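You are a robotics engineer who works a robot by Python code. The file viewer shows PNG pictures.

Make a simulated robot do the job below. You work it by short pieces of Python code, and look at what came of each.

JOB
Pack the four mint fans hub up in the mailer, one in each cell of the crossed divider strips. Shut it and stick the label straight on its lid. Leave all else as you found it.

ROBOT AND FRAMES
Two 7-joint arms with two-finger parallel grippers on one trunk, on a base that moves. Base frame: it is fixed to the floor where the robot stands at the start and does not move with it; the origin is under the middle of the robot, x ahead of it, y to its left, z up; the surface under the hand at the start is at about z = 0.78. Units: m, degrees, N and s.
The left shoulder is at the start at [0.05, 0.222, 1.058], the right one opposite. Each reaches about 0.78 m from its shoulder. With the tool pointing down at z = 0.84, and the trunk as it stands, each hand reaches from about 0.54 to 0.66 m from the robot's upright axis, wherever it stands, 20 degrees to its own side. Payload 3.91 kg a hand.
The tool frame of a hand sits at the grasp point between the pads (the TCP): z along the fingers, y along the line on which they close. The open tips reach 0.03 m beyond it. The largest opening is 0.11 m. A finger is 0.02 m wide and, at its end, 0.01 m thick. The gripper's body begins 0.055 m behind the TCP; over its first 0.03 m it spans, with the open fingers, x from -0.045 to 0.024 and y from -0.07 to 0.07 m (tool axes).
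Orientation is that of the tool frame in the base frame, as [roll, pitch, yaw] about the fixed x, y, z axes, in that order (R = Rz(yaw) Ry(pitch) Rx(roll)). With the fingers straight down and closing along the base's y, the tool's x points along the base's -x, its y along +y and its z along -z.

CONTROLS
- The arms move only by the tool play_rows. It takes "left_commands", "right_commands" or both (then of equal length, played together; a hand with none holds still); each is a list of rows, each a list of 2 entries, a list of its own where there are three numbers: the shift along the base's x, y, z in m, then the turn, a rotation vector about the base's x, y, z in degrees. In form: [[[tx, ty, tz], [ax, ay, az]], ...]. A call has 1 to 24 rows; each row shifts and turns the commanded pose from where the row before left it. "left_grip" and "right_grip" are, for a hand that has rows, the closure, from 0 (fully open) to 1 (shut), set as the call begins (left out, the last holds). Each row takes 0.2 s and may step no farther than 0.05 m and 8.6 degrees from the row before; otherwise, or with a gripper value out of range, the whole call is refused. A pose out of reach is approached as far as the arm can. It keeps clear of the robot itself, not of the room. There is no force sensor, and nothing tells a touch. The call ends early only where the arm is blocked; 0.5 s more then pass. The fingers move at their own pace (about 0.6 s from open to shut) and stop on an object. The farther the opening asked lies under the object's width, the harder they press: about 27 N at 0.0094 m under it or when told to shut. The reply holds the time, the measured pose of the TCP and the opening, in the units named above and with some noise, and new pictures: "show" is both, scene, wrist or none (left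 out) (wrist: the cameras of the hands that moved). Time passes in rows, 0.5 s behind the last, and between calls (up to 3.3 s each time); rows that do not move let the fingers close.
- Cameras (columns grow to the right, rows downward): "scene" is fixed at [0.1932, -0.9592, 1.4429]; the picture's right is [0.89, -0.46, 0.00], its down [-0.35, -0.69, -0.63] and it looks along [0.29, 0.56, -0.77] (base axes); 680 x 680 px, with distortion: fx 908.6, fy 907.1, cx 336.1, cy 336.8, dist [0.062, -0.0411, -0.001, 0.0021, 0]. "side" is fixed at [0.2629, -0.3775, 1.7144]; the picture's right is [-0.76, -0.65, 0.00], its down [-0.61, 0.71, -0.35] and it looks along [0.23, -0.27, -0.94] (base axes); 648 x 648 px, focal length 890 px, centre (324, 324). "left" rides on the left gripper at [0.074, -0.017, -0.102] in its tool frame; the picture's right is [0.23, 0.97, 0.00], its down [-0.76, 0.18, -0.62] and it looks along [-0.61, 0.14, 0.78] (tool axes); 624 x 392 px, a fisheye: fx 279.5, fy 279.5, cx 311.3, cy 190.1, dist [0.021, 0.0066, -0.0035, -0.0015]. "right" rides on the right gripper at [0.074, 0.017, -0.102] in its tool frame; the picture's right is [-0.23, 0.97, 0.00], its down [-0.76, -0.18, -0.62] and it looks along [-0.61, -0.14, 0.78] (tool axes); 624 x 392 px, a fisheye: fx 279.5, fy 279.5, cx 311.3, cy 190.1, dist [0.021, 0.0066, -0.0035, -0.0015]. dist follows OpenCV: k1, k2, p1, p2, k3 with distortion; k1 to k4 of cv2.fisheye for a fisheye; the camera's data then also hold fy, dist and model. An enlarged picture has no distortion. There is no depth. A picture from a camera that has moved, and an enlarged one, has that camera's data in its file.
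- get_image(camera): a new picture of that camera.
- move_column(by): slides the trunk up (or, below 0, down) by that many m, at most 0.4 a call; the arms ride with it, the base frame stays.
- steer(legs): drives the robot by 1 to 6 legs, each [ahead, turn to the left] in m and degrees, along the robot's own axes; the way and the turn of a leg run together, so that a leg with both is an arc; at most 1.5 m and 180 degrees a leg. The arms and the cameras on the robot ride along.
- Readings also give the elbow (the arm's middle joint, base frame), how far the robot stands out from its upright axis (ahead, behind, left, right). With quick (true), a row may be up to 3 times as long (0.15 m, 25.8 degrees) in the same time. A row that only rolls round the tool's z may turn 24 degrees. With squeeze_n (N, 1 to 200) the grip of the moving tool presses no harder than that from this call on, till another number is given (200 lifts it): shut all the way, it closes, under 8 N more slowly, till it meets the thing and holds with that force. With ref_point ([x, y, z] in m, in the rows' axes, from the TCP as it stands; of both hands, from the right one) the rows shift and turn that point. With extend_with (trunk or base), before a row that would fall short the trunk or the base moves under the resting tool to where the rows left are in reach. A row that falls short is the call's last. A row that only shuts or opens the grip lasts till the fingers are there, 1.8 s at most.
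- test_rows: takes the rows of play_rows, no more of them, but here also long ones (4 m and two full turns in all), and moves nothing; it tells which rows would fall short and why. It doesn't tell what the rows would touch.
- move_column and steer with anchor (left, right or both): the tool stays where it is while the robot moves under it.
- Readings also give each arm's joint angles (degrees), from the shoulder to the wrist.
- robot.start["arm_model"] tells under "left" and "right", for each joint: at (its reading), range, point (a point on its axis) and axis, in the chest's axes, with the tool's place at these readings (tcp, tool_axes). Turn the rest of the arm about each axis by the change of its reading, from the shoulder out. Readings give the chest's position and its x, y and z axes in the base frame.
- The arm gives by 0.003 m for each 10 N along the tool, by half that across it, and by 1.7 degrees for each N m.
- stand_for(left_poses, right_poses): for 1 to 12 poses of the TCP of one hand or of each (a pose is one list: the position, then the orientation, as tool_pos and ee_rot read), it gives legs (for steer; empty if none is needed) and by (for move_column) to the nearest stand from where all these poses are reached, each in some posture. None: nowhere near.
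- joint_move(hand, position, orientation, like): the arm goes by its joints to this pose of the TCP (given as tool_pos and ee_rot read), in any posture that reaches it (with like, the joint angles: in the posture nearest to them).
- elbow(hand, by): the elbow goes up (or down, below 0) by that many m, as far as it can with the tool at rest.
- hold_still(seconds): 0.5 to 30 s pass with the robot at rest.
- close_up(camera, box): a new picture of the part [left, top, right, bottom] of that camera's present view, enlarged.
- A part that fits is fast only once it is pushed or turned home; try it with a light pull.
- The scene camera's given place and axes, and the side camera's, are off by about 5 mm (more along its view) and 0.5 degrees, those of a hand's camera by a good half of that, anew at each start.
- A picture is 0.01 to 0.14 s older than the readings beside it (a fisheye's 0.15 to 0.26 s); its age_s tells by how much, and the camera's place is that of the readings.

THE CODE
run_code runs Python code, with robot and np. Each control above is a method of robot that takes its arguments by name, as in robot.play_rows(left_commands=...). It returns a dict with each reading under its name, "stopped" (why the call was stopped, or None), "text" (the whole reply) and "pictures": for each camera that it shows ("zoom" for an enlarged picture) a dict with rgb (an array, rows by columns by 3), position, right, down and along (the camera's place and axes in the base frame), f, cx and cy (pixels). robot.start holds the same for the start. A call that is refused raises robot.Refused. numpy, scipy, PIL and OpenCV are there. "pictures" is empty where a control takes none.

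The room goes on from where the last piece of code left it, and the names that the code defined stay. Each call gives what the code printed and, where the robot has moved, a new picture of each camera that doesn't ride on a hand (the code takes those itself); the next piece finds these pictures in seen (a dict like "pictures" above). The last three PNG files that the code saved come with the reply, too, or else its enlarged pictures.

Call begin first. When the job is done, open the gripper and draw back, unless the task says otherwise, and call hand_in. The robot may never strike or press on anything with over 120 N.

Request:
begin()

```text
The code runs in /workdir/runs/start0.
time: 0.0
left_tool_pos: [0.396, -0.0779, 0.9531]
left_ee_rot: [180.0, 0.1, -180.0]
left_opening: 0.1099
left_joint angles: [87.9, -2.1, -71.2, 82.8, 85.4, -108.4, 83.8]
left_elbow: [0.3449, 0.1922, 1.0534]
right_tool_pos: [0.3426, -0.3622, 0.9834]
right_ee_rot: [-179.9, 0.0, 180.0]
right_opening: 0.1099
right_joint angles: [-7.3, 114.2, 16.4, 116.0, 115.1, -86.7, 30.2]
right_elbow: [0.0844, -0.4909, 1.1819]
trunk travel left (down, up): [-0.3, 0.182]
robot x, y, heading: [-0.0036, 0.0026, 0.1]
stands out: [0.441, 0.293, 0.293, 0.564]
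chest position: [0.0001, -0.0004, 1.0576]
chest axes: [[1.0, 0.0, 0.0], [0.0, 1.0, 0.0], [0.0, 0.0, 1.0]]
at 0 s; pictures: scene, side
```

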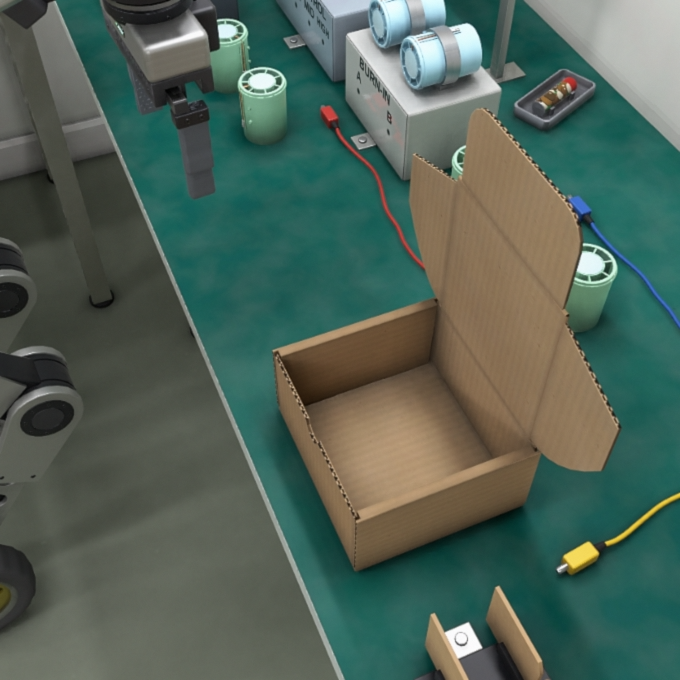

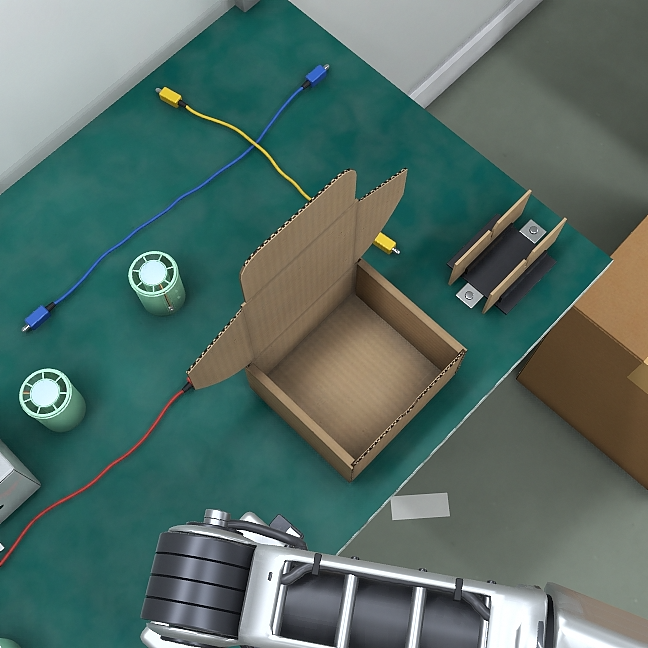

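```python
import json
from PIL import Image
print({k:(v if k not in('pictures','text') else None) for k,v in robot.start.items()})
for c in ['left','right']:
    r=robot.get_image(camera=c)
    p=r['pictures'][c]
    print(c,{k:v for k,v in p.items() if k!='rgb'})
    Image.fromarray(p['rgb']).resize((1248,784)).save(f'{c}.png')
print({k:v for k,v in robot.start['pictures']['scene'].items() if k!='rgb'})
print({k:v for k,v in robot.start['pictures']['side'].items() if k!='rgb'})
```

```text
{'stopped': None, 'text': None, 'time': 0.0, 'left_tool_pos': [0.396, -0.0779, 0.9531], 'left_ee_rot': [180.0, 0.1, -180.0], 'left_opening': 0.1099, 'left_joint angles': [87.9, -2.1, -71.2, 82.8, 85.4, -108.4, 83.8], 'left_elbow': [0.3449, 0.1922, 1.0534], 'right_tool_pos': [0.3426, -0.3622, 0.9834], 'right_ee_rot': [-179.9, 0.0, 180.0], 'right_opening': 0.1099, 'right_joint angles': [-7.3, 114.2, 16.4, 116.0, 115.1, -86.7, 30.2], 'right_elbow': [0.0844, -0.4909, 1.1819], 'trunk travel left (down, up)': [-0.3, 0.182], 'robot x, y, heading': [-0.0036, 0.0026, 0.1], 'stands out': [0.441, 0.293, 0.293, 0.564], 'chest position': [0.0001, -0.0004, 1.0576], 'chest axes': [[1.0, 0.0, 0.0], [0.0, 1.0, 0.0], [0.0, 0.0, 1.0]], 'pictures': None, 'arm_model': {'left': {'at': [87.92, -2.11, -71.22, 82.81, 85.39, -108.42, 83.84], 'range': [[-66.0, 170.0], [-23.0, 147.0], [-147.0, 147.0], [2.0, 144.0], [-164.0, 164.0], [-115.0, 115.0], [-172.0, 172.0]], 'point': [[0.05, 0.1578, 0.0], [0.05, 0.2222, 0.0], [0.1392, 0.219, -0.0032], [0.3467, 0.1924, -0.0043], [0.376, 0.1071, 0.0232], [0.396, -0.0777, 0.0851], [0.396, -0.0777, 0.0301]], 'axis': [[0.0, -1.0, 0.0], [0.0363, 0.0, 0.9993], [-0.9987, 0.0368, 0.0363], [-0.0462, -0.3217, -0.9457], [-0.1021, 0.9433, -0.3159], [-0.9942, -0.1075, 0.0002], [0.0002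, -0.0001, 1.0]], 'slides': [False, False, False, False, False, False, False], 'tcp': [0.396, -0.0776, -0.1049], 'tool_axes': [[-1.0, -0.0002, 0.0002], [-0.0002, 1.0, 0.0001], [-0.0002, 0.0001, -1.0]]}, 'right': {'at': [-7.26, 114.16, 16.38, 115.97, 115.12, -86.71, 30.23], 'range': [[-66.0, 170.0], [-23.0, 147.0], [-147.0, 147.0], [2.0, 144.0], [-164.0, 164.0], [-115.0, 115.0], [-172.0, 172.0]], 'point': [[0.05, -0.1578, 0.0], [0.05, -0.2222, 0.0], [0.0546, -0.3037, 0.0362], [0.0851, -0.4915, 0.1235], [0.1741, -0.4605, 0.1267], [0.3429, -0.3619, 0.1155], [0.343, -0.3619, 0.0605]], 'axis': [[0.0, -1.0, 0.0], [-0.992, 0.0, 0.1264], [0.0517, -0.9124, 0.406], [-0.1691, 0.3927, 0.904], [0.8622, 0.5033, -0.0573], [0.5041, -0.8636, -0.0002], [0.0, 0.0002, -1.0]], 'slides': [False, False, False, False, False, False, False], 'tcp': [0.343, -0.3619, -0.0745], 'tool_axes': [[-1.0, -0.0007, 0.0], [-0.0007, 1.0, 0.0002], [0.0, 0.0002, -1.0]]}}}
left {'position': array([ 0.323 , -0.0938,  1.0551]), 'right': array([-2.267e-01,  9.740e-01, -8.000e-04]), 'down': array([0.7617, 0.1778, 0.6231]), 'along': array([ 0.607 ,  0.1407, -0.7822]), 'f': 279.5, 'cx': 311.3, 'cy': 190.1, 'fy': 279.5, 'dist': array([ 0.021 ,  0.0066, -0.0035, -0.0015]), 'model': 'fisheye', 'age_s': 0.185}
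right {'position': array([ 0.2699, -0.3456,  1.0845]), 'right': array([2.266e-01, 9.740e-01, 8.000e-04]), 'down': array([ 0.7613, -0.1777,  0.6235]), 'along': array([ 0.6074, -0.1407, -0.7818]), 'f': 279.5, 'cx': 311.3, 'cy': 190.1, 'fy': 279.5, 'dist': array([ 0.021 ,  0.0066, -0.0035, -0.0015]), 'model': 'fisheye', 'age_s': 0.209}
{'position': array([ 0.1932, -0.9592,  1.4429]), 'right': array([ 0.8888, -0.4583,  0.    ]), 'down': array([-0.3541, -0.6867, -0.6348]), 'along': array([ 0.2909,  0.5642, -0.7727]), 'f': 908.6, 'cx': 336.1, 'cy': 336.8, 'fy': 907.1, 'dist': array([ 0.062 , -0.0411, -0.001 ,  0.0021,  0.    ]), 'model': 'radial', 'age_s': 0.085}
{'position': array([ 0.2629, -0.3775,  1.7144]), 'right': array([-0.7592, -0.6509,  0.    ]), 'down': array([-0.6097,  0.7111, -0.3501]), 'along': array([ 0.2279, -0.2658, -0.9367]), 'f': 890.2, 'cx': 324.0, 'cy': 324.0, 'age_s': 0.088}
at 0 s; pictures: left.png, right.png
```

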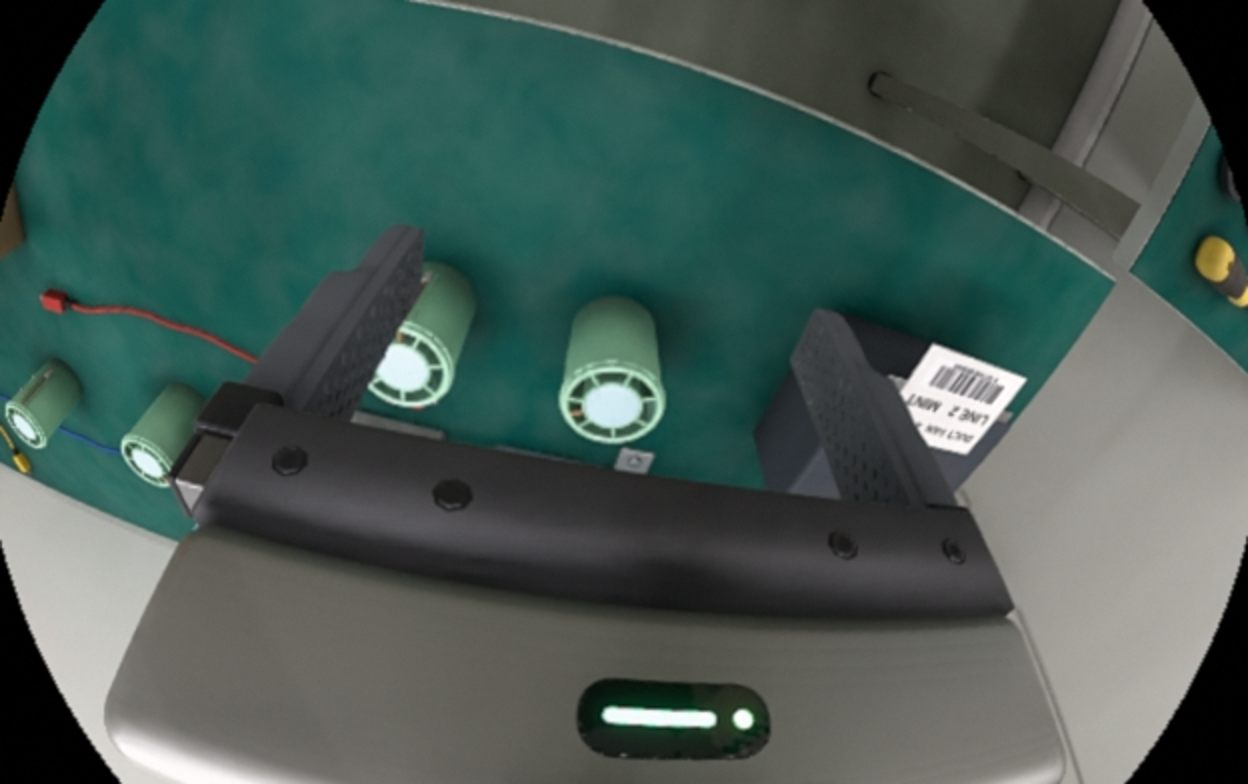

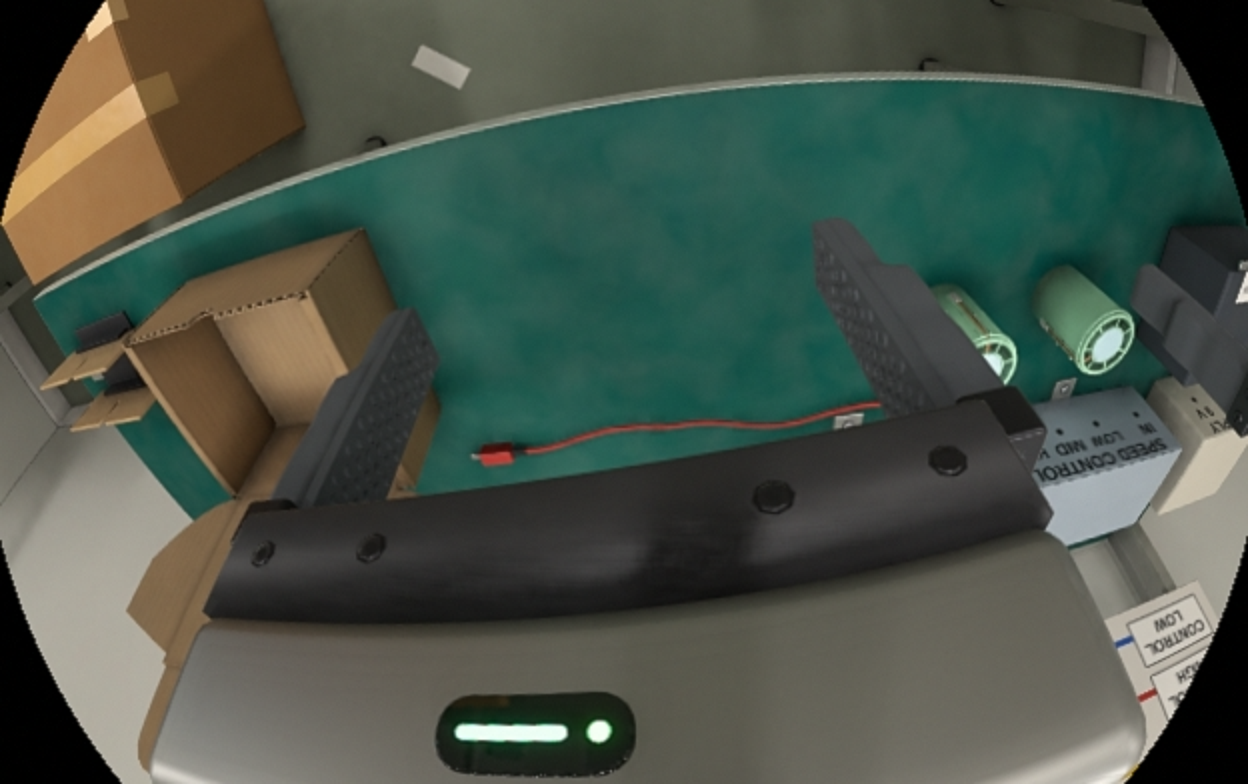

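```python
import time, cv2
from scipy.spatial.transform import Rotation as Rot
def ray(p,u,v):
    fx=p['f'];fy=p.get('fy',fx)
    m=p.get('model')
    if m=='fisheye':
        K=np.array([[fx,0,p['cx']],[0,fy,p['cy']],[0,0,1.]])
        xd=(u-p['cx'])/fx; yd=(v-p['cy'])/fy
        td=np.hypot(xd,yd); k=p['dist']; t=td
        for _ in range(20):
            t=td/(1+k[0]*t**2+k[1]*t**4+k[2]*t**6+k[3]*t**8)
        s=np.sin(t)/max(td,1e-9)
        d=np.array([xd*s,yd*s,np.cos(t)])
    elif m=='radial':
        K=np.array([[fx,0,p['cx']],[0,fy,p['cy']],[0,0,1.]])
        x,y=cv2.undistortPoints(np.array([[[u,v]]],float),K,np.array(p['dist']))[0,0]
        d=np.array([x,y,1.])
    else:
        d=np.array([(u-p['cx'])/fx,(v-p['cy'])/fy,1.])
    w=d[0]*np.array(p['right'])+d[1]*np.array(p['down'])+d[2]*np.array(p['along'])
    return np.array(p['position'],float),w/np.linalg.norm(w)
def onz(p,u,v,z):
    o,d=ray(p,u,v); return o+d*(z-o[2])/d[2]
def onplane(p,u,v,pt,n):
    o,d=ray(p,u,v); n=np.array(n,float); return o+d*((np.array(pt)-o)@n)/(d@n)
def proj(p,X):
    X=np.array(X,float)-np.array(p['position'])
    x,y,z=X@np.array(p['right']),X@np.array(p['down']),X@np.array(p['along'])
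    fx=p['f'];fy=p.get('fy',fx);m=p.get('model')
    if m=='fisheye':
        r=np.hypot(x,y);t=np.arctan2(r,z);k=p['dist']
        td=t*(1+k[0]*t**2+k[1]*t**4+k[2]*t**6+k[3]*t**8)
        return np.array([p['cx']+fx*td*x/max(r,1e-9),p['cy']+fy*td*y/max(r,1e-9)])
    x/=z;y/=z
    if m=='radial':
        k1,k2,p1,p2,k3=p['dist'];r2=x*x+y*y;s=1+k1*r2+k2*r2**2+k3*r2**3
        x,y=x*s+2*p1*x*y+p2*(r2+2*x*x),y*s+p1*(r2+2*y*y)+2*p2*x*y
    return np.array([p['cx']+fx*x,p['cy']+fy*y])
def tri(*obs):
    A=np.zeros((3,3));b=np.zeros(3);rs=[]
    for p,u,v in obs:
        o,d=ray(p,u,v);M=np.eye(3)-np.outer(d,d);A+=M;b+=M@o;rs.append((o,M))
    X=np.linalg.solve(A,b)
    return X,[round(float(np.linalg.norm(M@(X-o))),4) for o,M in rs]
def zoom(cam,box,name):
    r=robot.close_up(camera=cam,box=box); p=r['pictures']['zoom']
    Image.fromarray(p['rgb']).save(name+'.png'); return p
np.set_printoptions(precision=4,suppress=True)
S0=robot.start['pictures']['scene'];D0=robot.start['pictures']['side']
zA=zoom('side',[420,160,590,330],'a')
zB=zoom('scene',[390,550,570,680],'b')
zC=zoom('side',[170,150,490,490],'c')
print(zA['rgb'].shape,zB['rgb'].shape,zC['rgb'].shape,{k:v for k,v in zA.items() if k!='rgb'})
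```

```text
(648, 648, 3) (680, 680, 3) (648, 648, 3) {'position': array([ 0.2629, -0.3775,  1.7144]), 'right': array([-0.7592, -0.6509,  0.    ]), 'down': array([-0.6097,  0.7111, -0.3501]), 'along': array([ 0.2279, -0.2658, -0.9367]), 'f': 3393.2, 'cx': -365.9, 'cy': 625.1, 'age_s': 0.088}
at 0 s; pictures: a.png, b.png, c.png
```

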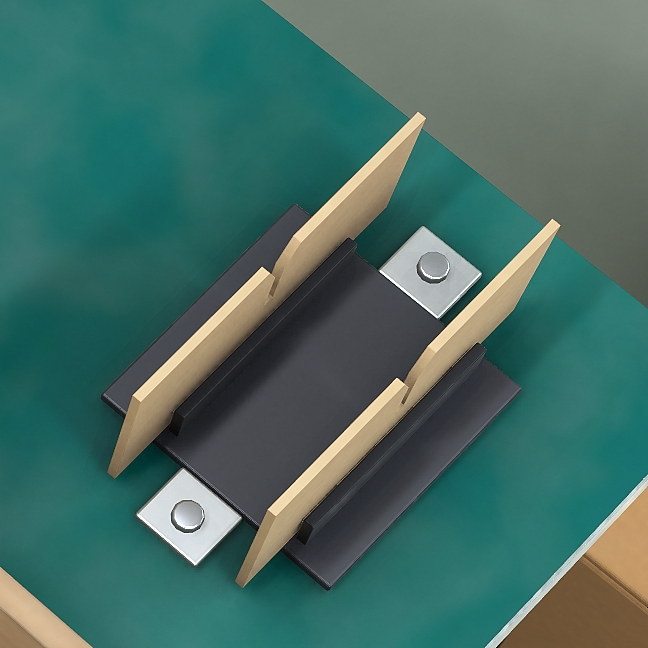

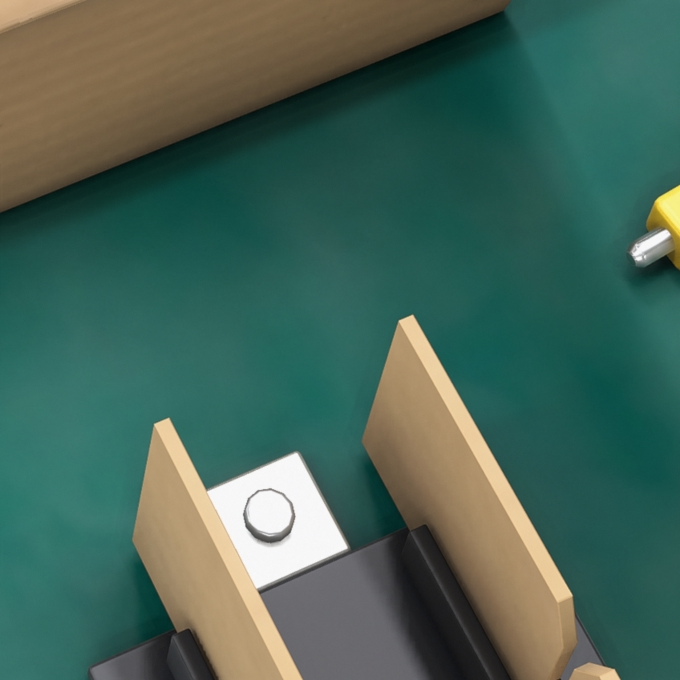

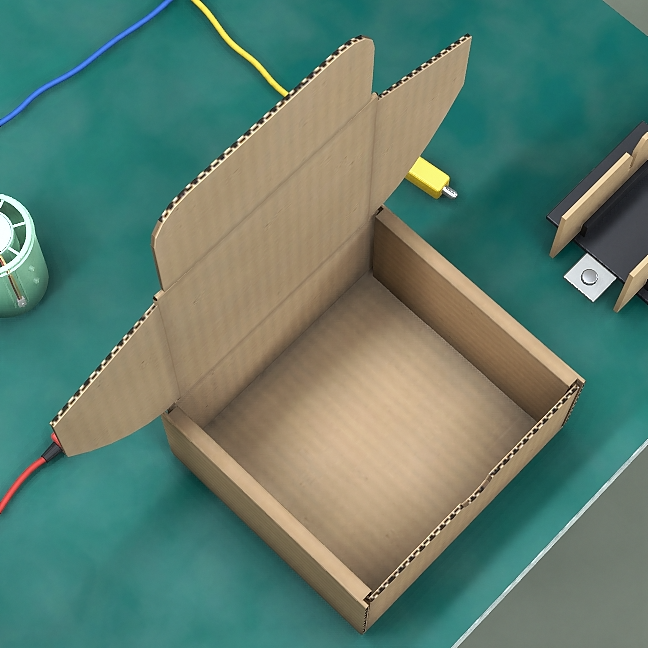

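```python
zD=zoom('scene',[255,270,575,590],'a')
zE=zoom('scene',[390,90,650,350],'b')
zF=zoom('scene',[410,270,650,510],'c')
```

```text
at 0 s; pictures: a.png, b.png, c.png
```

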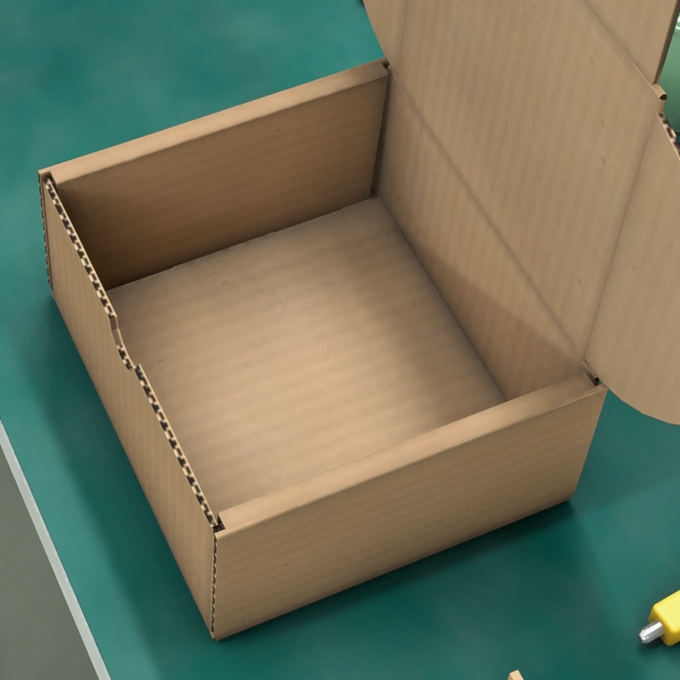

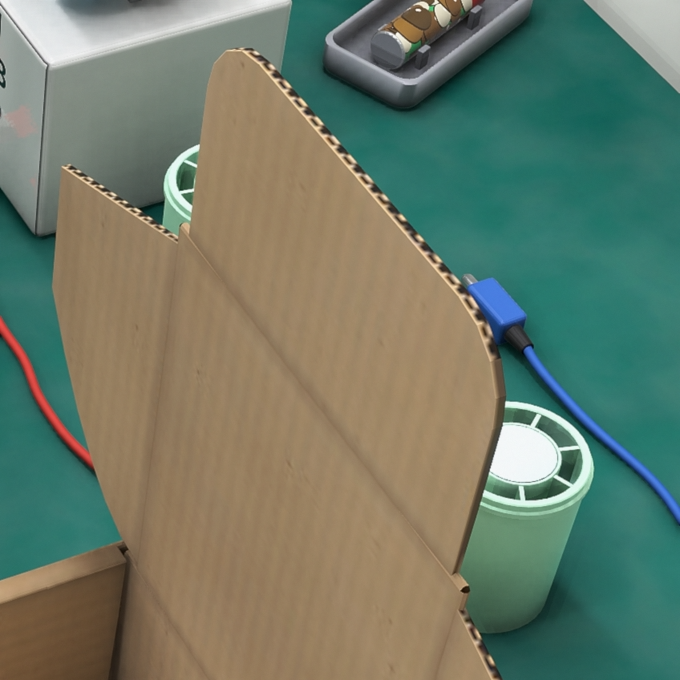

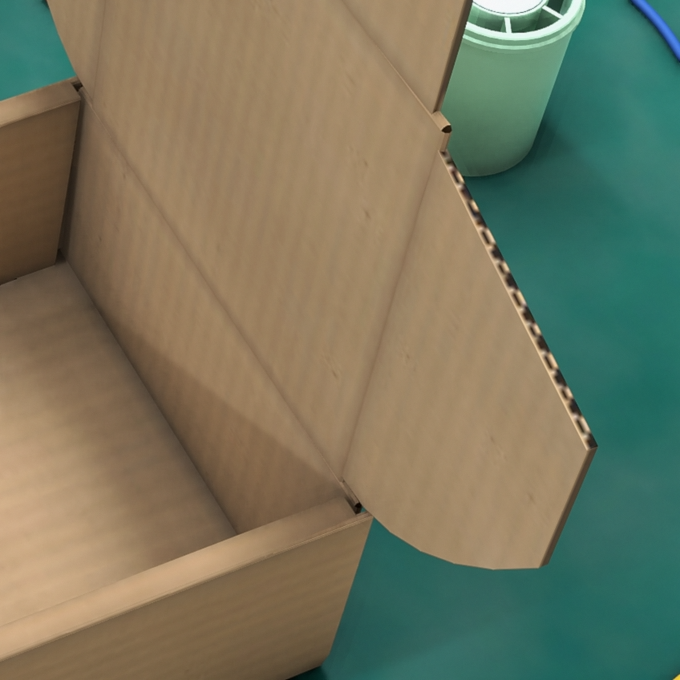

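```python
pts={
'FL top':[(zD,39,172),(zC,364,605)],
'FR top':[(zD,216,533),(zC,585,381)],
'BR top':[(zD,607,388),(zC,383,207)],
'BL top':[(zD,384,61),(zC,163,413)],
'FL bot':[(zD,52,292),(zC,363,634)],
'BL inner floor':[(zD,377,196),(zC,205,424)],
'lid tip L':[(zE,184,226),(zC,158,294)],
'lid tip R':[(zE,463,585),(zC,376,94)],
'wingL tip':[(zE,64,167),(zC,53,423)],
'wingL 2':[(zE,53,288),(zC,67,456)],
'wingR tip':[(zF,593,447),(zC,469,36)],
'wingR 2':[(zF,545,566),(zC,463,70)],
'flap L':[(zE,240,50),(zC,165,217)],
'flap R':[(zE,478,310),(zC,357,38)],
'strip far L top':[(zB,406,319),(zA,137,395)],
'strip near L top':[(zB,162,422),(zA,273,511)],
'strip far L bot':[(zB,363,442),(zA,112,476)],
'strip near L bot':[(zB,134,540),(zA,240,586)],
'bolt':[(zB,269,513),(zA,188,514)],
'fan1':[(S0,593,265),(D0,154,272)],
'red plug':[(S0,326,108),(D0,1,570)],
'yellow':[(S0,560,571),(D0,398,251)],
}
for k,v in pts.items(): print(k,*tri(*v))
for k,(u,v) in {'FRbot':(215,640),'BRbot':(571,499)}.items(): print(k,onz(zD,u,v,0.78))
```

```text
FL top [ 0.3567 -0.5246  0.8624] [0.0023, 0.0023]
FR top [ 0.3444 -0.6921  0.864 ] [0.0023, 0.0023]
BR top [ 0.4931 -0.7029  0.8596] [0.004, 0.004]
BL top [ 0.5041 -0.5347  0.86  ] [0.0033, 0.0033]
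FL bot [ 0.3563 -0.5258  0.7835] [0.0034, 0.0034]
BL inner floor [ 0.4962 -0.5555  0.8008] [0.0012, 0.0012]
lid tip L [ 0.5025 -0.548   1.0063] [0.0029, 0.0029]
lid tip R [ 0.493  -0.6899  1.0057] [0.0026, 0.0026]
wingL tip [ 0.5074 -0.4777  0.9739] [0.0033, 0.0033]
wingL 2 [ 0.5073 -0.4767  0.924 ] [0.0036, 0.0036]
wingR tip [ 0.4893 -0.76    0.9722] [0.0025, 0.0025]
wingR 2 [ 0.4894 -0.763   0.9286] [0.0002, 0.0002]
flap L [ 0.5024 -0.5599  1.0724] [0.0038, 0.0038]
flap R [ 0.4921 -0.6723  1.0811] [0.0026, 0.0026]
strip far L top [ 0.4145 -0.771   0.8404] [0.0016, 0.0016]
strip near L top [ 0.3642 -0.7674  0.8408] [0.0017, 0.0017]
strip far L bot [ 0.4138 -0.7708  0.7835] [0.0016, 0.0016]
strip near L bot [ 0.3636 -0.7672  0.7841] [0.0016, 0.0016]
bolt [ 0.389  -0.775   0.7855] [0.0017, 0.0017]
fan1 [ 0.6569 -0.5537  0.8444] [0.0059, 0.0059]
red plug [ 0.5483 -0.2382  0.8466] [0.0041, 0.0041]
yellow [ 0.4843 -0.7649  0.786 ] [0.0018, 0.0018]
FRbot [ 0.3481 -0.6918  0.78  ]
BRbot [ 0.4973 -0.7034  0.78  ]
at 0 s; pictures: none, as the robot has not moved
```

```python
zG=zoom('left',[360,130,540,270],'a')
zH=zoom('side',[0,230,220,450],'b')
zI=zoom('scene',[170,0,330,160],'c')
print(onz(D0,518,378,0.0), onz(D0,648,492,0.0), onz(D0,612,260,0.78), onz(D0,338,553,0.78),onz(D0,289,0,0.78),onz(D0,0,195,0.78), onz(S0,100,300,0))
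```

```text
[ 0.3085 -1.0299  0.    ] [-0.0166 -1.0075  0.    ] [ 0.2897 -0.9182  0.78  ] [ 0.3167 -0.4622  0.78  ] [ 0.8167 -0.9537  0.78  ] [ 0.8879 -0.5167  0.78  ] [ 0.3377  0.4135 -0.    ]
at 0 s; pictures: a.png, b.png, c.png
```

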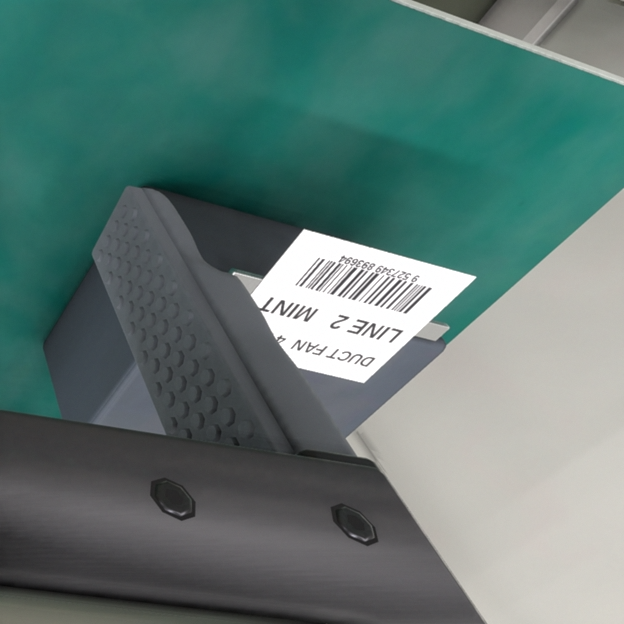

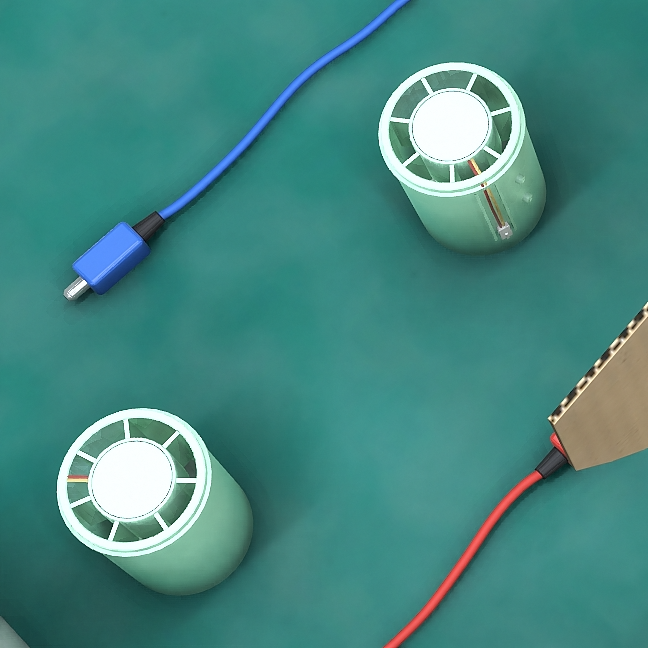

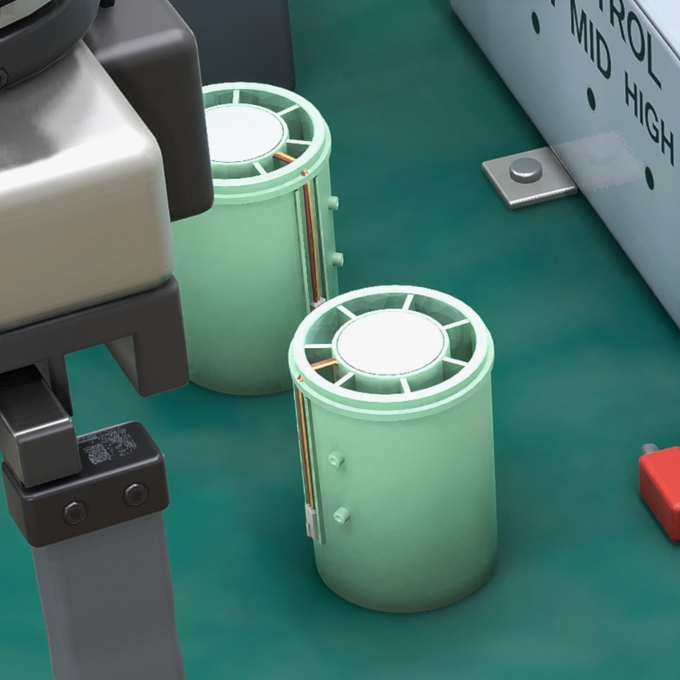

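```python
ST={'r':robot.start}
def upd(r):
    if 'left_tool_pos' in r: ST['r']=r
    return r
def pose(h):
    r=ST['r']; return np.array(r[h+'_tool_pos'],float),Rot.from_euler('xyz',r[h+'_ee_rot'],degrees=True)
def Rzy(z,y):
    z=np.array(z,float);z/=np.linalg.norm(z);y=np.array(y,float);y=y-z*(y@z);y/=np.linalg.norm(y)
    return Rot.from_matrix(np.column_stack([np.cross(y,z),y,z]))
def RZ(a): return Rot.from_euler('z',a,degrees=True)
def RX(a): return Rot.from_euler('x',a,degrees=True)
def RY(a): return Rot.from_euler('y',a,degrees=True)
DOWN=Rzy([0,0,-1],[0,1,0])
def p6(p,R): return [float(x) for x in p]+[float(x) for x in R.as_euler('xyz',degrees=True)]
def seg(p0,R0,p1,R1,step=0.04,astep=7.5,n=None):
    d=np.array(p1,float)-p0; rv=(R1*R0.inv()).as_rotvec(degrees=True)
    if n is None: n=max(1,int(np.ceil(max(np.linalg.norm(d)/step,np.linalg.norm(rv)/astep))))
    return [[(d/n).tolist(),(rv/n).tolist()] for _ in range(n)]
ZR=[[0,0,0],[0,0,0]]
def stat(h=None):
    r=ST['r']
    for hh in ([h] if h else ['left','right']):
        print(hh,r[hh+'_tool_pos'],r[hh+'_ee_rot'],'open',r[hh+'_opening'],'q',r[hh+'_joint angles'],'el',r[hh+'_elbow'])
def play(L=None,Rr=None,**kw):
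    n=max(len(L or []),len(Rr or []))
    if L is not None: L=L+[ZR]*(n-len(L))
    if Rr is not None: Rr=Rr+[ZR]*(n-len(Rr))
    for i in range(0,n,24):
        a=dict(kw)
        if L is not None:a['left_commands']=L[i:i+24]
        if Rr is not None:a['right_commands']=Rr[i:i+24]
        r=upd(robot.play_rows(**a))
        if r['stopped']:
            print('STOPPED:',r['stopped']); return r
    return r
def rows_to(h,wps,step=0.04,astep=7.5):
    p,R=pose(h);rows=[]
    for w in wps:
        p1=np.array(w[0],float) if w[0] is not None else p
        R1=w[1] if (len(w)>1 and w[1] is not None) else R
        rows+=seg(p,R,p1,R1,step,astep);p,R=p1,R1
    return rows,p,R
def path(h,wps,step=0.04,astep=7.5,grip=None,q=False,**kw):
    rows,p,R=rows_to(h,wps,step,astep)
    if grip is not None: kw[h+'_grip']=grip
    r=play(rows if h=='left' else None,rows if h=='right' else None,**kw)
    pm,Rm=pose(h); e=np.linalg.norm(pm-p); ea=np.degrees((Rm*R.inv()).magnitude())
    if not q or e>0.003 or ea>1.5: print(f'{h} at {pm} err {1000*(pm-p)} mm, {ea:.1f} deg, open {ST["r"][h+"_opening"]}')
    return r
def go(h,p=None,R=None,**kw): return path(h,[(p,R)],**kw)
def grip(h,g,**kw):
    kw[h+'_grip']=g
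    r=play([ZR] if h=='left' else None,[ZR] if h=='right' else None,**kw); print(h,'opening',r[h+'_opening']); return r
def gv(w): return float(np.clip(1-w/0.11,0,1))
def test(h,wps):
    p,R=pose(h);rows=[]
    for w in wps:
        p1=np.array(w[0],float) if w[0] is not None else p
        R1=w[1] if (len(w)>1 and w[1] is not None) else R
        rows+=seg(p,R,p1,R1,n=1);p,R=p1,R1
    r=robot.test_rows(**{h+'_commands':rows}); print(r['text']); return r
VIEWS=[]
def snap(c,name=None,scale=2):
    r=robot.get_image(camera=c);p=r['pictures'][c]
    if c in('left','right'): p['tool']=pose(c)
    p['cam']=c
    if name:
        im=Image.fromarray(p['rgb']); im.resize((int(im.width*scale),int(im.height*scale)),Image.LANCZOS).save(name+'.png')
    VIEWS.append(p); return p
def zoom(cam,box,name=None):
    r=robot.close_up(camera=cam,box=[int(round(b)) for b in box]); p=r['pictures']['zoom']
    if cam in('left','right'): p['tool']=pose(cam)
    p['cam']=cam
    if name: Image.fromarray(p['rgb']).save(name+'.png')
    return p
test('left',[([0.40,-0.0,1.05],None),([0.44,0.06,1.05],None)])
path('left',[([0.40,-0.0,1.05],None),([0.44,0.06,1.05],None)])
L1=snap('left','a')
stat()
```

```text
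every row is in reach
left at [0.44   0.0604 1.0535] err [0.  0.4 3.5] mm, 0.2 deg, open 0.1099
left [0.44, 0.0604, 1.0535] [-179.9, 0.0, 179.9] open 0.1099 q [112.7, 20.9, -86.4, 84.3, 110.5, -103.2, 66.5] el [0.3138, 0.3088, 1.1707]
right [0.3425, -0.3622, 0.9833] [-179.9, 0.0, 180.0] open 0.1099 q [-7.3, 114.1, 16.3, 116.0, 115.0, -86.6, 30.3] el [0.0869, -0.4955, 1.1811]
at 2 s; pictures: scene, side, a.png
```

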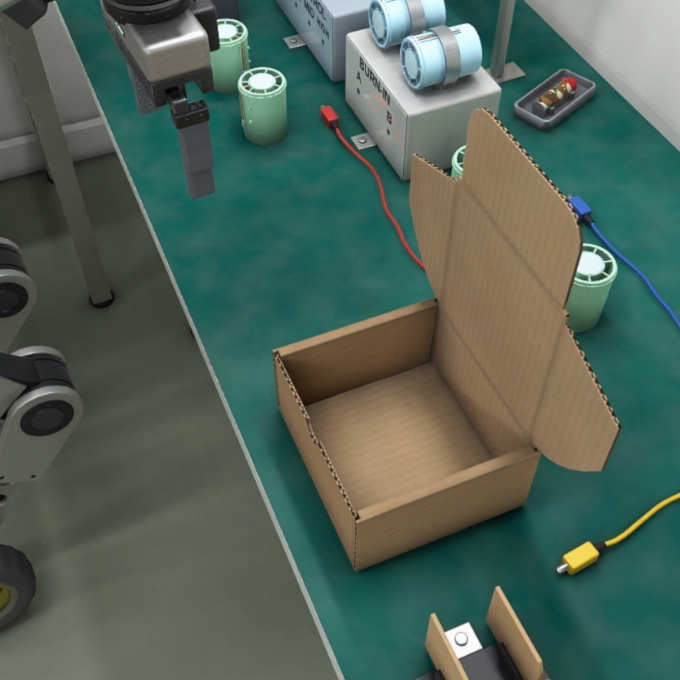

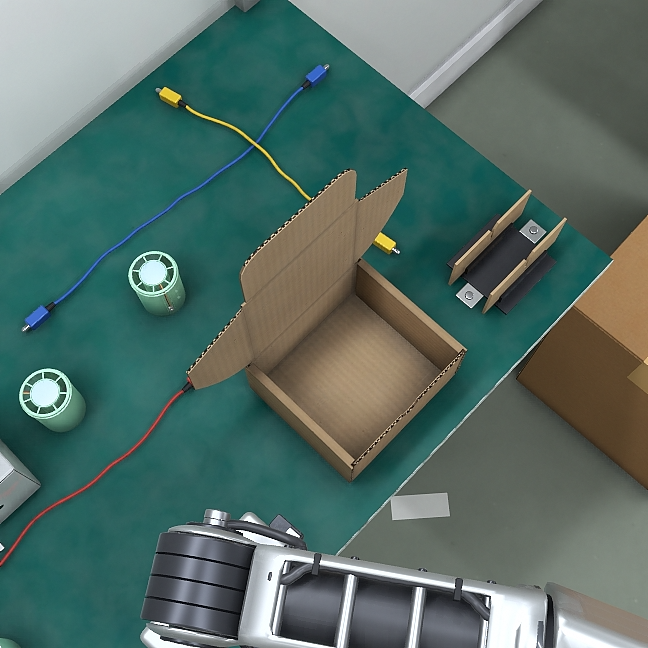

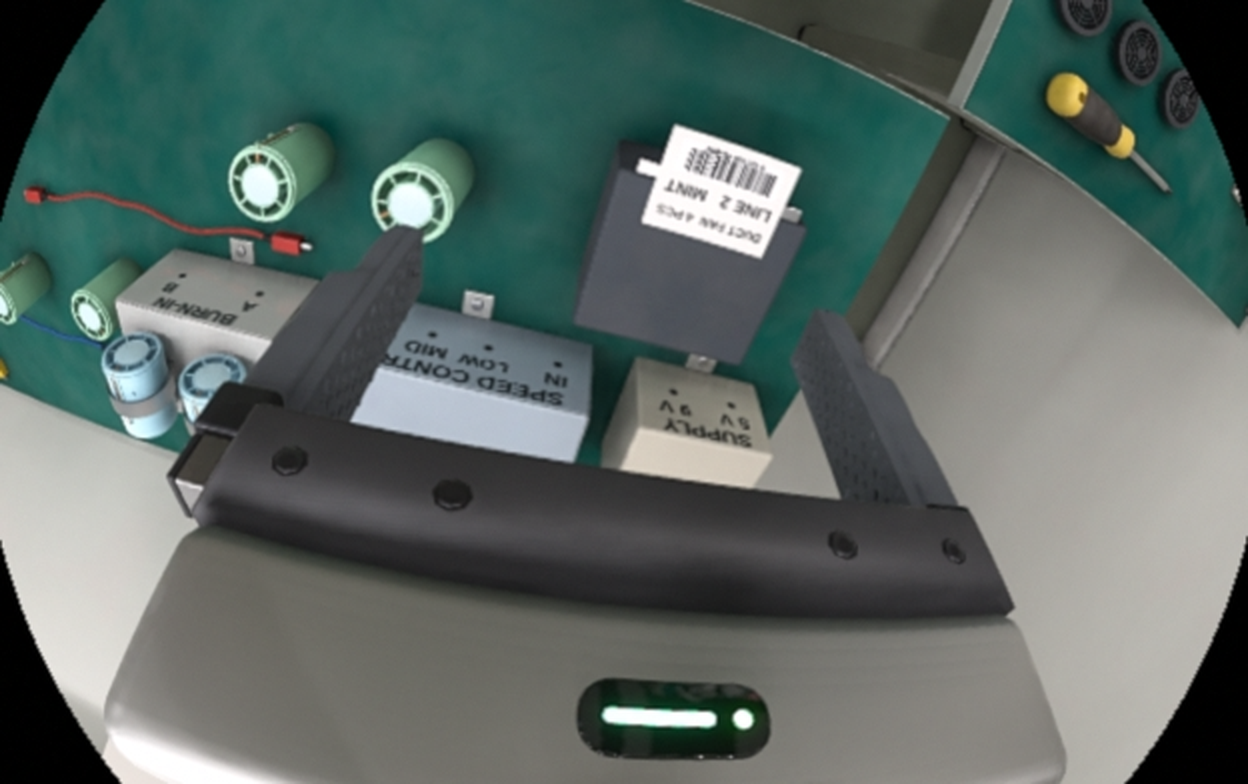

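```python
def zoomat(cam,X,half,name=None):
    p=snap(cam);u,v=proj(p,X)
    H,W=p['rgb'].shape[:2]
    u=np.clip(u,half,W-half);v=np.clip(v,half,H-half)
    return zoom(cam,[u-half,v-half,u+half,v+half],name)
lz1=zoom('left',[280,35,420,175],'a')
go('left',[0.40,0.14,1.05])
lz2=zoomat('left',[0.44,0.08,0.92],80,'b')
print(stat('left'))
```

```text
left at [0.4005 0.1411 1.0463] err [ 0.5  1.1 -3.7] mm, 0.2 deg, open 0.1099
left [0.4005, 0.1411, 1.0463] [-179.9, 0.2, -180.0] open 0.1099 q [113.5, 38.0, -85.6, 101.5, 112.4, -104.1, 67.1] el [0.2779, 0.3882, 1.16]
None
at 3 s; pictures: scene, side, a.png, b.png
```

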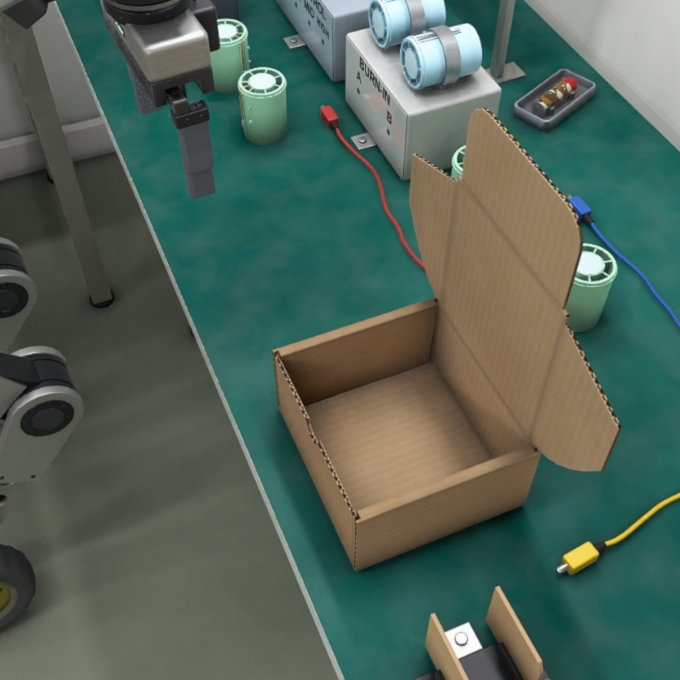

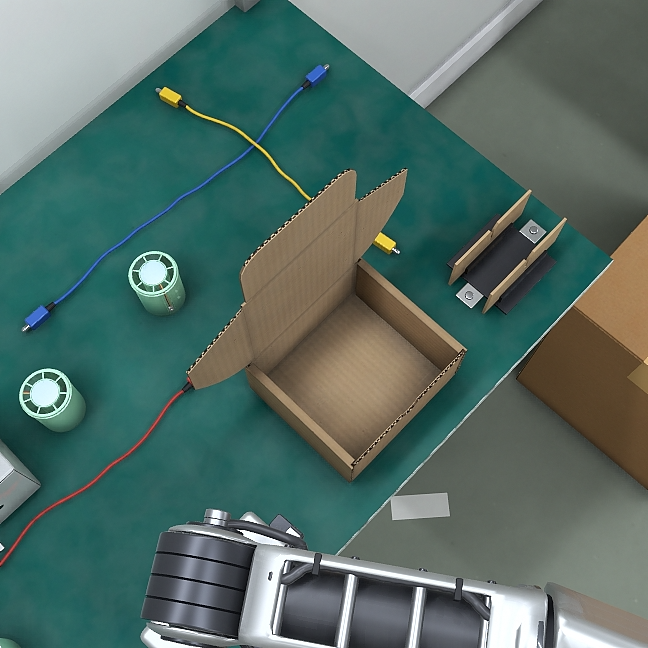

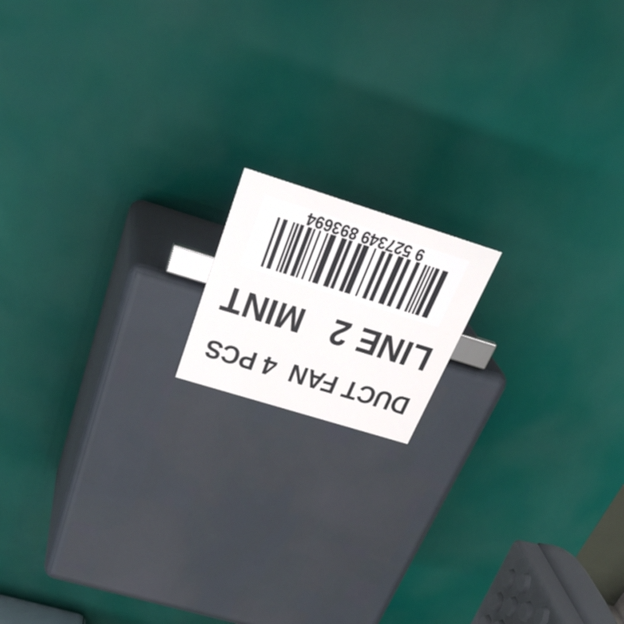

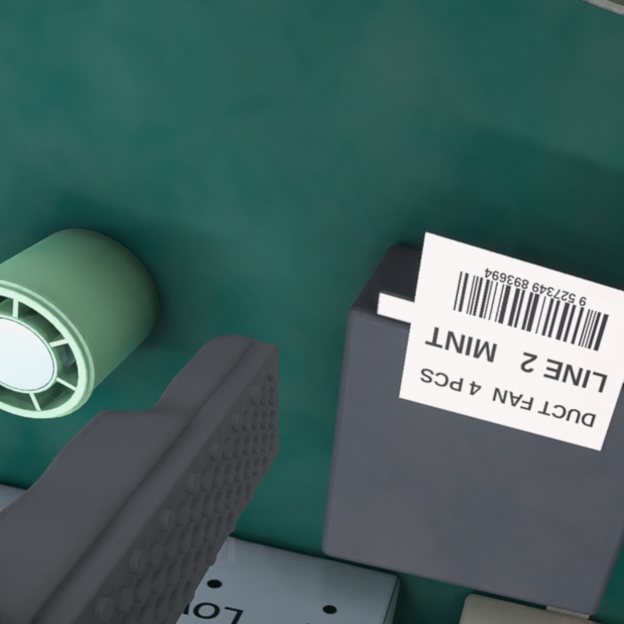

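```python
pts={'near R':[(lz1,244,168),(lz2,426,232),(zG,304,229)],
'far R':[(lz1,176,377),(lz2,400,398)],
'far L':[(lz1,407,443),(lz2,601,450),(zG,364,382)],
'near L':[(lz1,502,252),(zG,476,277)],
'bar R near':[(lz1,173,245),(lz2,380,292),(zG,232,273)],
'bar R far':[(lz1,167,272),(lz2,378,313)],
'blk far R':[(lz1,48,572),(lz2,324,552)],
'blk near R':[(lz1,133,268),(lz2,351,310)],
}
for k,v in pts.items(): print(k,*tri(*v))
print(onz(lz1,133,203,0.78))
r=upd(robot.hold_still(seconds=0.5)); print(r['text'])
```

```text
near R [0.4252 0.0863 0.8509] [0.0012, 0.001, 0.0003]
far R [0.4838 0.083  0.8552] [0.0007, 0.0007]
far L [0.49   0.1591 0.8508] [0.0009, 0.0007, 0.0003]
near L [0.4308 0.1645 0.8491] [0.0002, 0.0002]
bar R near [0.4491 0.0728 0.8499] [0.0011, 0.0011, 0.0005]
bar R far [0.455  0.0731 0.8538] [0.0011, 0.0011]
blk far R [0.561  0.0578 0.8535] [0.0006, 0.0006]
blk near R [0.4566 0.0637 0.8522] [0.001, 0.001]
[0.4584 0.0639 0.78  ]
time: 3.3
left_tool_pos: [0.4013, 0.1416, 1.0461]
left_ee_rot: [180.0, 0.1, -180.0]
left_opening: 0.1099
left_joint angles: [113.4, 37.8, -85.6, 101.2, 112.4, -104.2, 67.0]
left_elbow: [0.2749, 0.3859, 1.1593]
right_tool_pos: [0.3425, -0.3622, 0.9834]
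right_ee_rot: [-179.9, 0.0, 180.0]
right_opening: 0.1099
right_joint angles: [-7.2, 114.2, 16.4, 116.0, 115.2, -86.7, 30.2]
right_elbow: [0.0846, -0.4902, 1.1816]
trunk travel left (down, up): [-0.3, 0.182]
robot x, y, heading: [-0.0036, 0.0026, 0.1]
stands out: [0.447, 0.293, 0.451, 0.564]
chest position: [0.0004, 0.0011, 1.0587]
chest axes: [[1.0, 0.0, 0.0], [0.0, 1.0, 0.0], [0.0, 0.0, 1.0]]
at 3 s; pictures: scene, side
```

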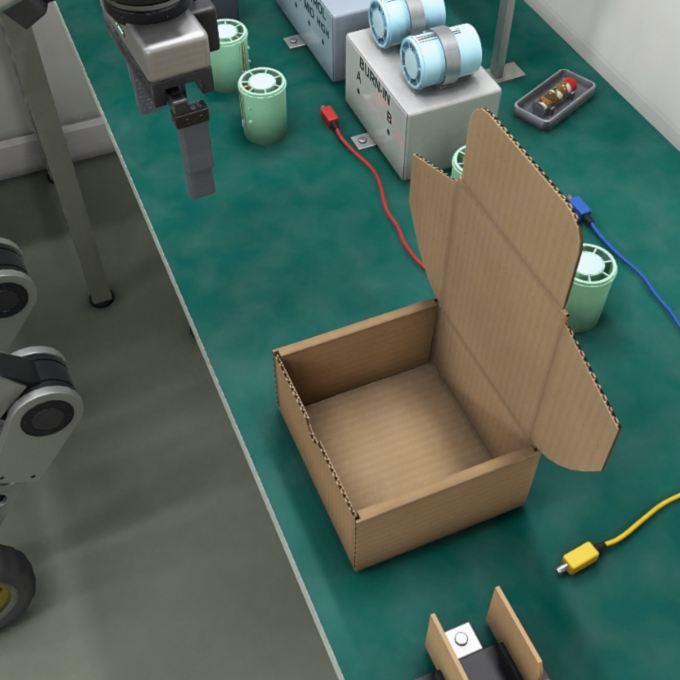

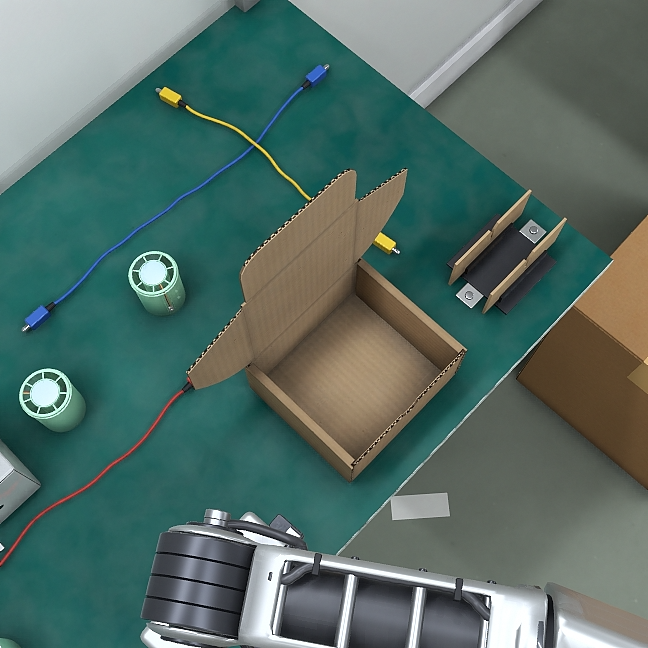

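```python
CMD={}
def sync(h=None):
    for hh in ([h] if h else ['left','right']): CMD[hh]=pose(hh)
def settle(s=0.5): return upd(robot.hold_still(seconds=s))
sync()
def _apply(h,rows):
    p,R=CMD[h]
    for t,a in rows:
        p=p+np.array(t);R=Rot.from_rotvec(a,degrees=True)*R
    CMD[h]=(p,R)
def play(L=None,Rr=None,**kw):
    n=max(len(L or []),len(Rr or []))
    if L is not None: L=L+[ZR]*(n-len(L))
    if Rr is not None: Rr=Rr+[ZR]*(n-len(Rr))
    for i in range(0,n,24):
        a=dict(kw)
        if L is not None:a['left_commands']=L[i:i+24]
        if Rr is not None:a['right_commands']=Rr[i:i+24]
        r=upd(robot.play_rows(**a))
        if r['stopped']:
            print('STOPPED:',r['stopped']); settle(); 
            if L is not None: sync('left')
            if Rr is not None: sync('right')
            r2=dict(ST['r']); r2['stopped']=r['stopped']; return r2
        if L is not None:_apply('left',L[i:i+24])
        if Rr is not None:_apply('right',Rr[i:i+24])
    return r
def rows_to(h,wps,step=0.04,astep=7.5):
    p,R=CMD[h];rows=[]
    for w in wps:
        p1=np.array(w[0],float) if w[0] is not None else p
        R1=w[1] if (len(w)>1 and w[1] is not None) else R
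        rows+=seg(p,R,p1,R1,step,astep);p,R=p1,R1
    return rows,p,R
def test(h,wps):
    p,R=CMD[h];rows=[]
    for w in wps:
        p1=np.array(w[0],float) if w[0] is not None else p
        R1=w[1] if (len(w)>1 and w[1] is not None) else R
        rows+=seg(p,R,p1,R1,n=1);p,R=p1,R1
    r=robot.test_rows(**{h+'_commands':rows}); print(r['text']); return r
w=[([0.30,-0.40,1.12],None),([0.25,-0.42,1.12],RZ(-100)*DOWN)]
test('right',w)
path('right',w); settle(); stat('right')
snap('right','a');
```

```text
every row is in reach
right at [ 0.2512 -0.4179  1.1195] err [ 1.2  2.1 -0.5] mm, 0.2 deg, open 0.1099
right [0.2514, -0.4182, 1.1195] [179.8, 0.2, 80.1] open 0.1099 q [28.3, 135.6, -9.8, 107.9, 135.7, -98.6, 105.5] el [-0.0335, -0.4311, 1.2524]
at 8 s; pictures: scene, side, a.png
```

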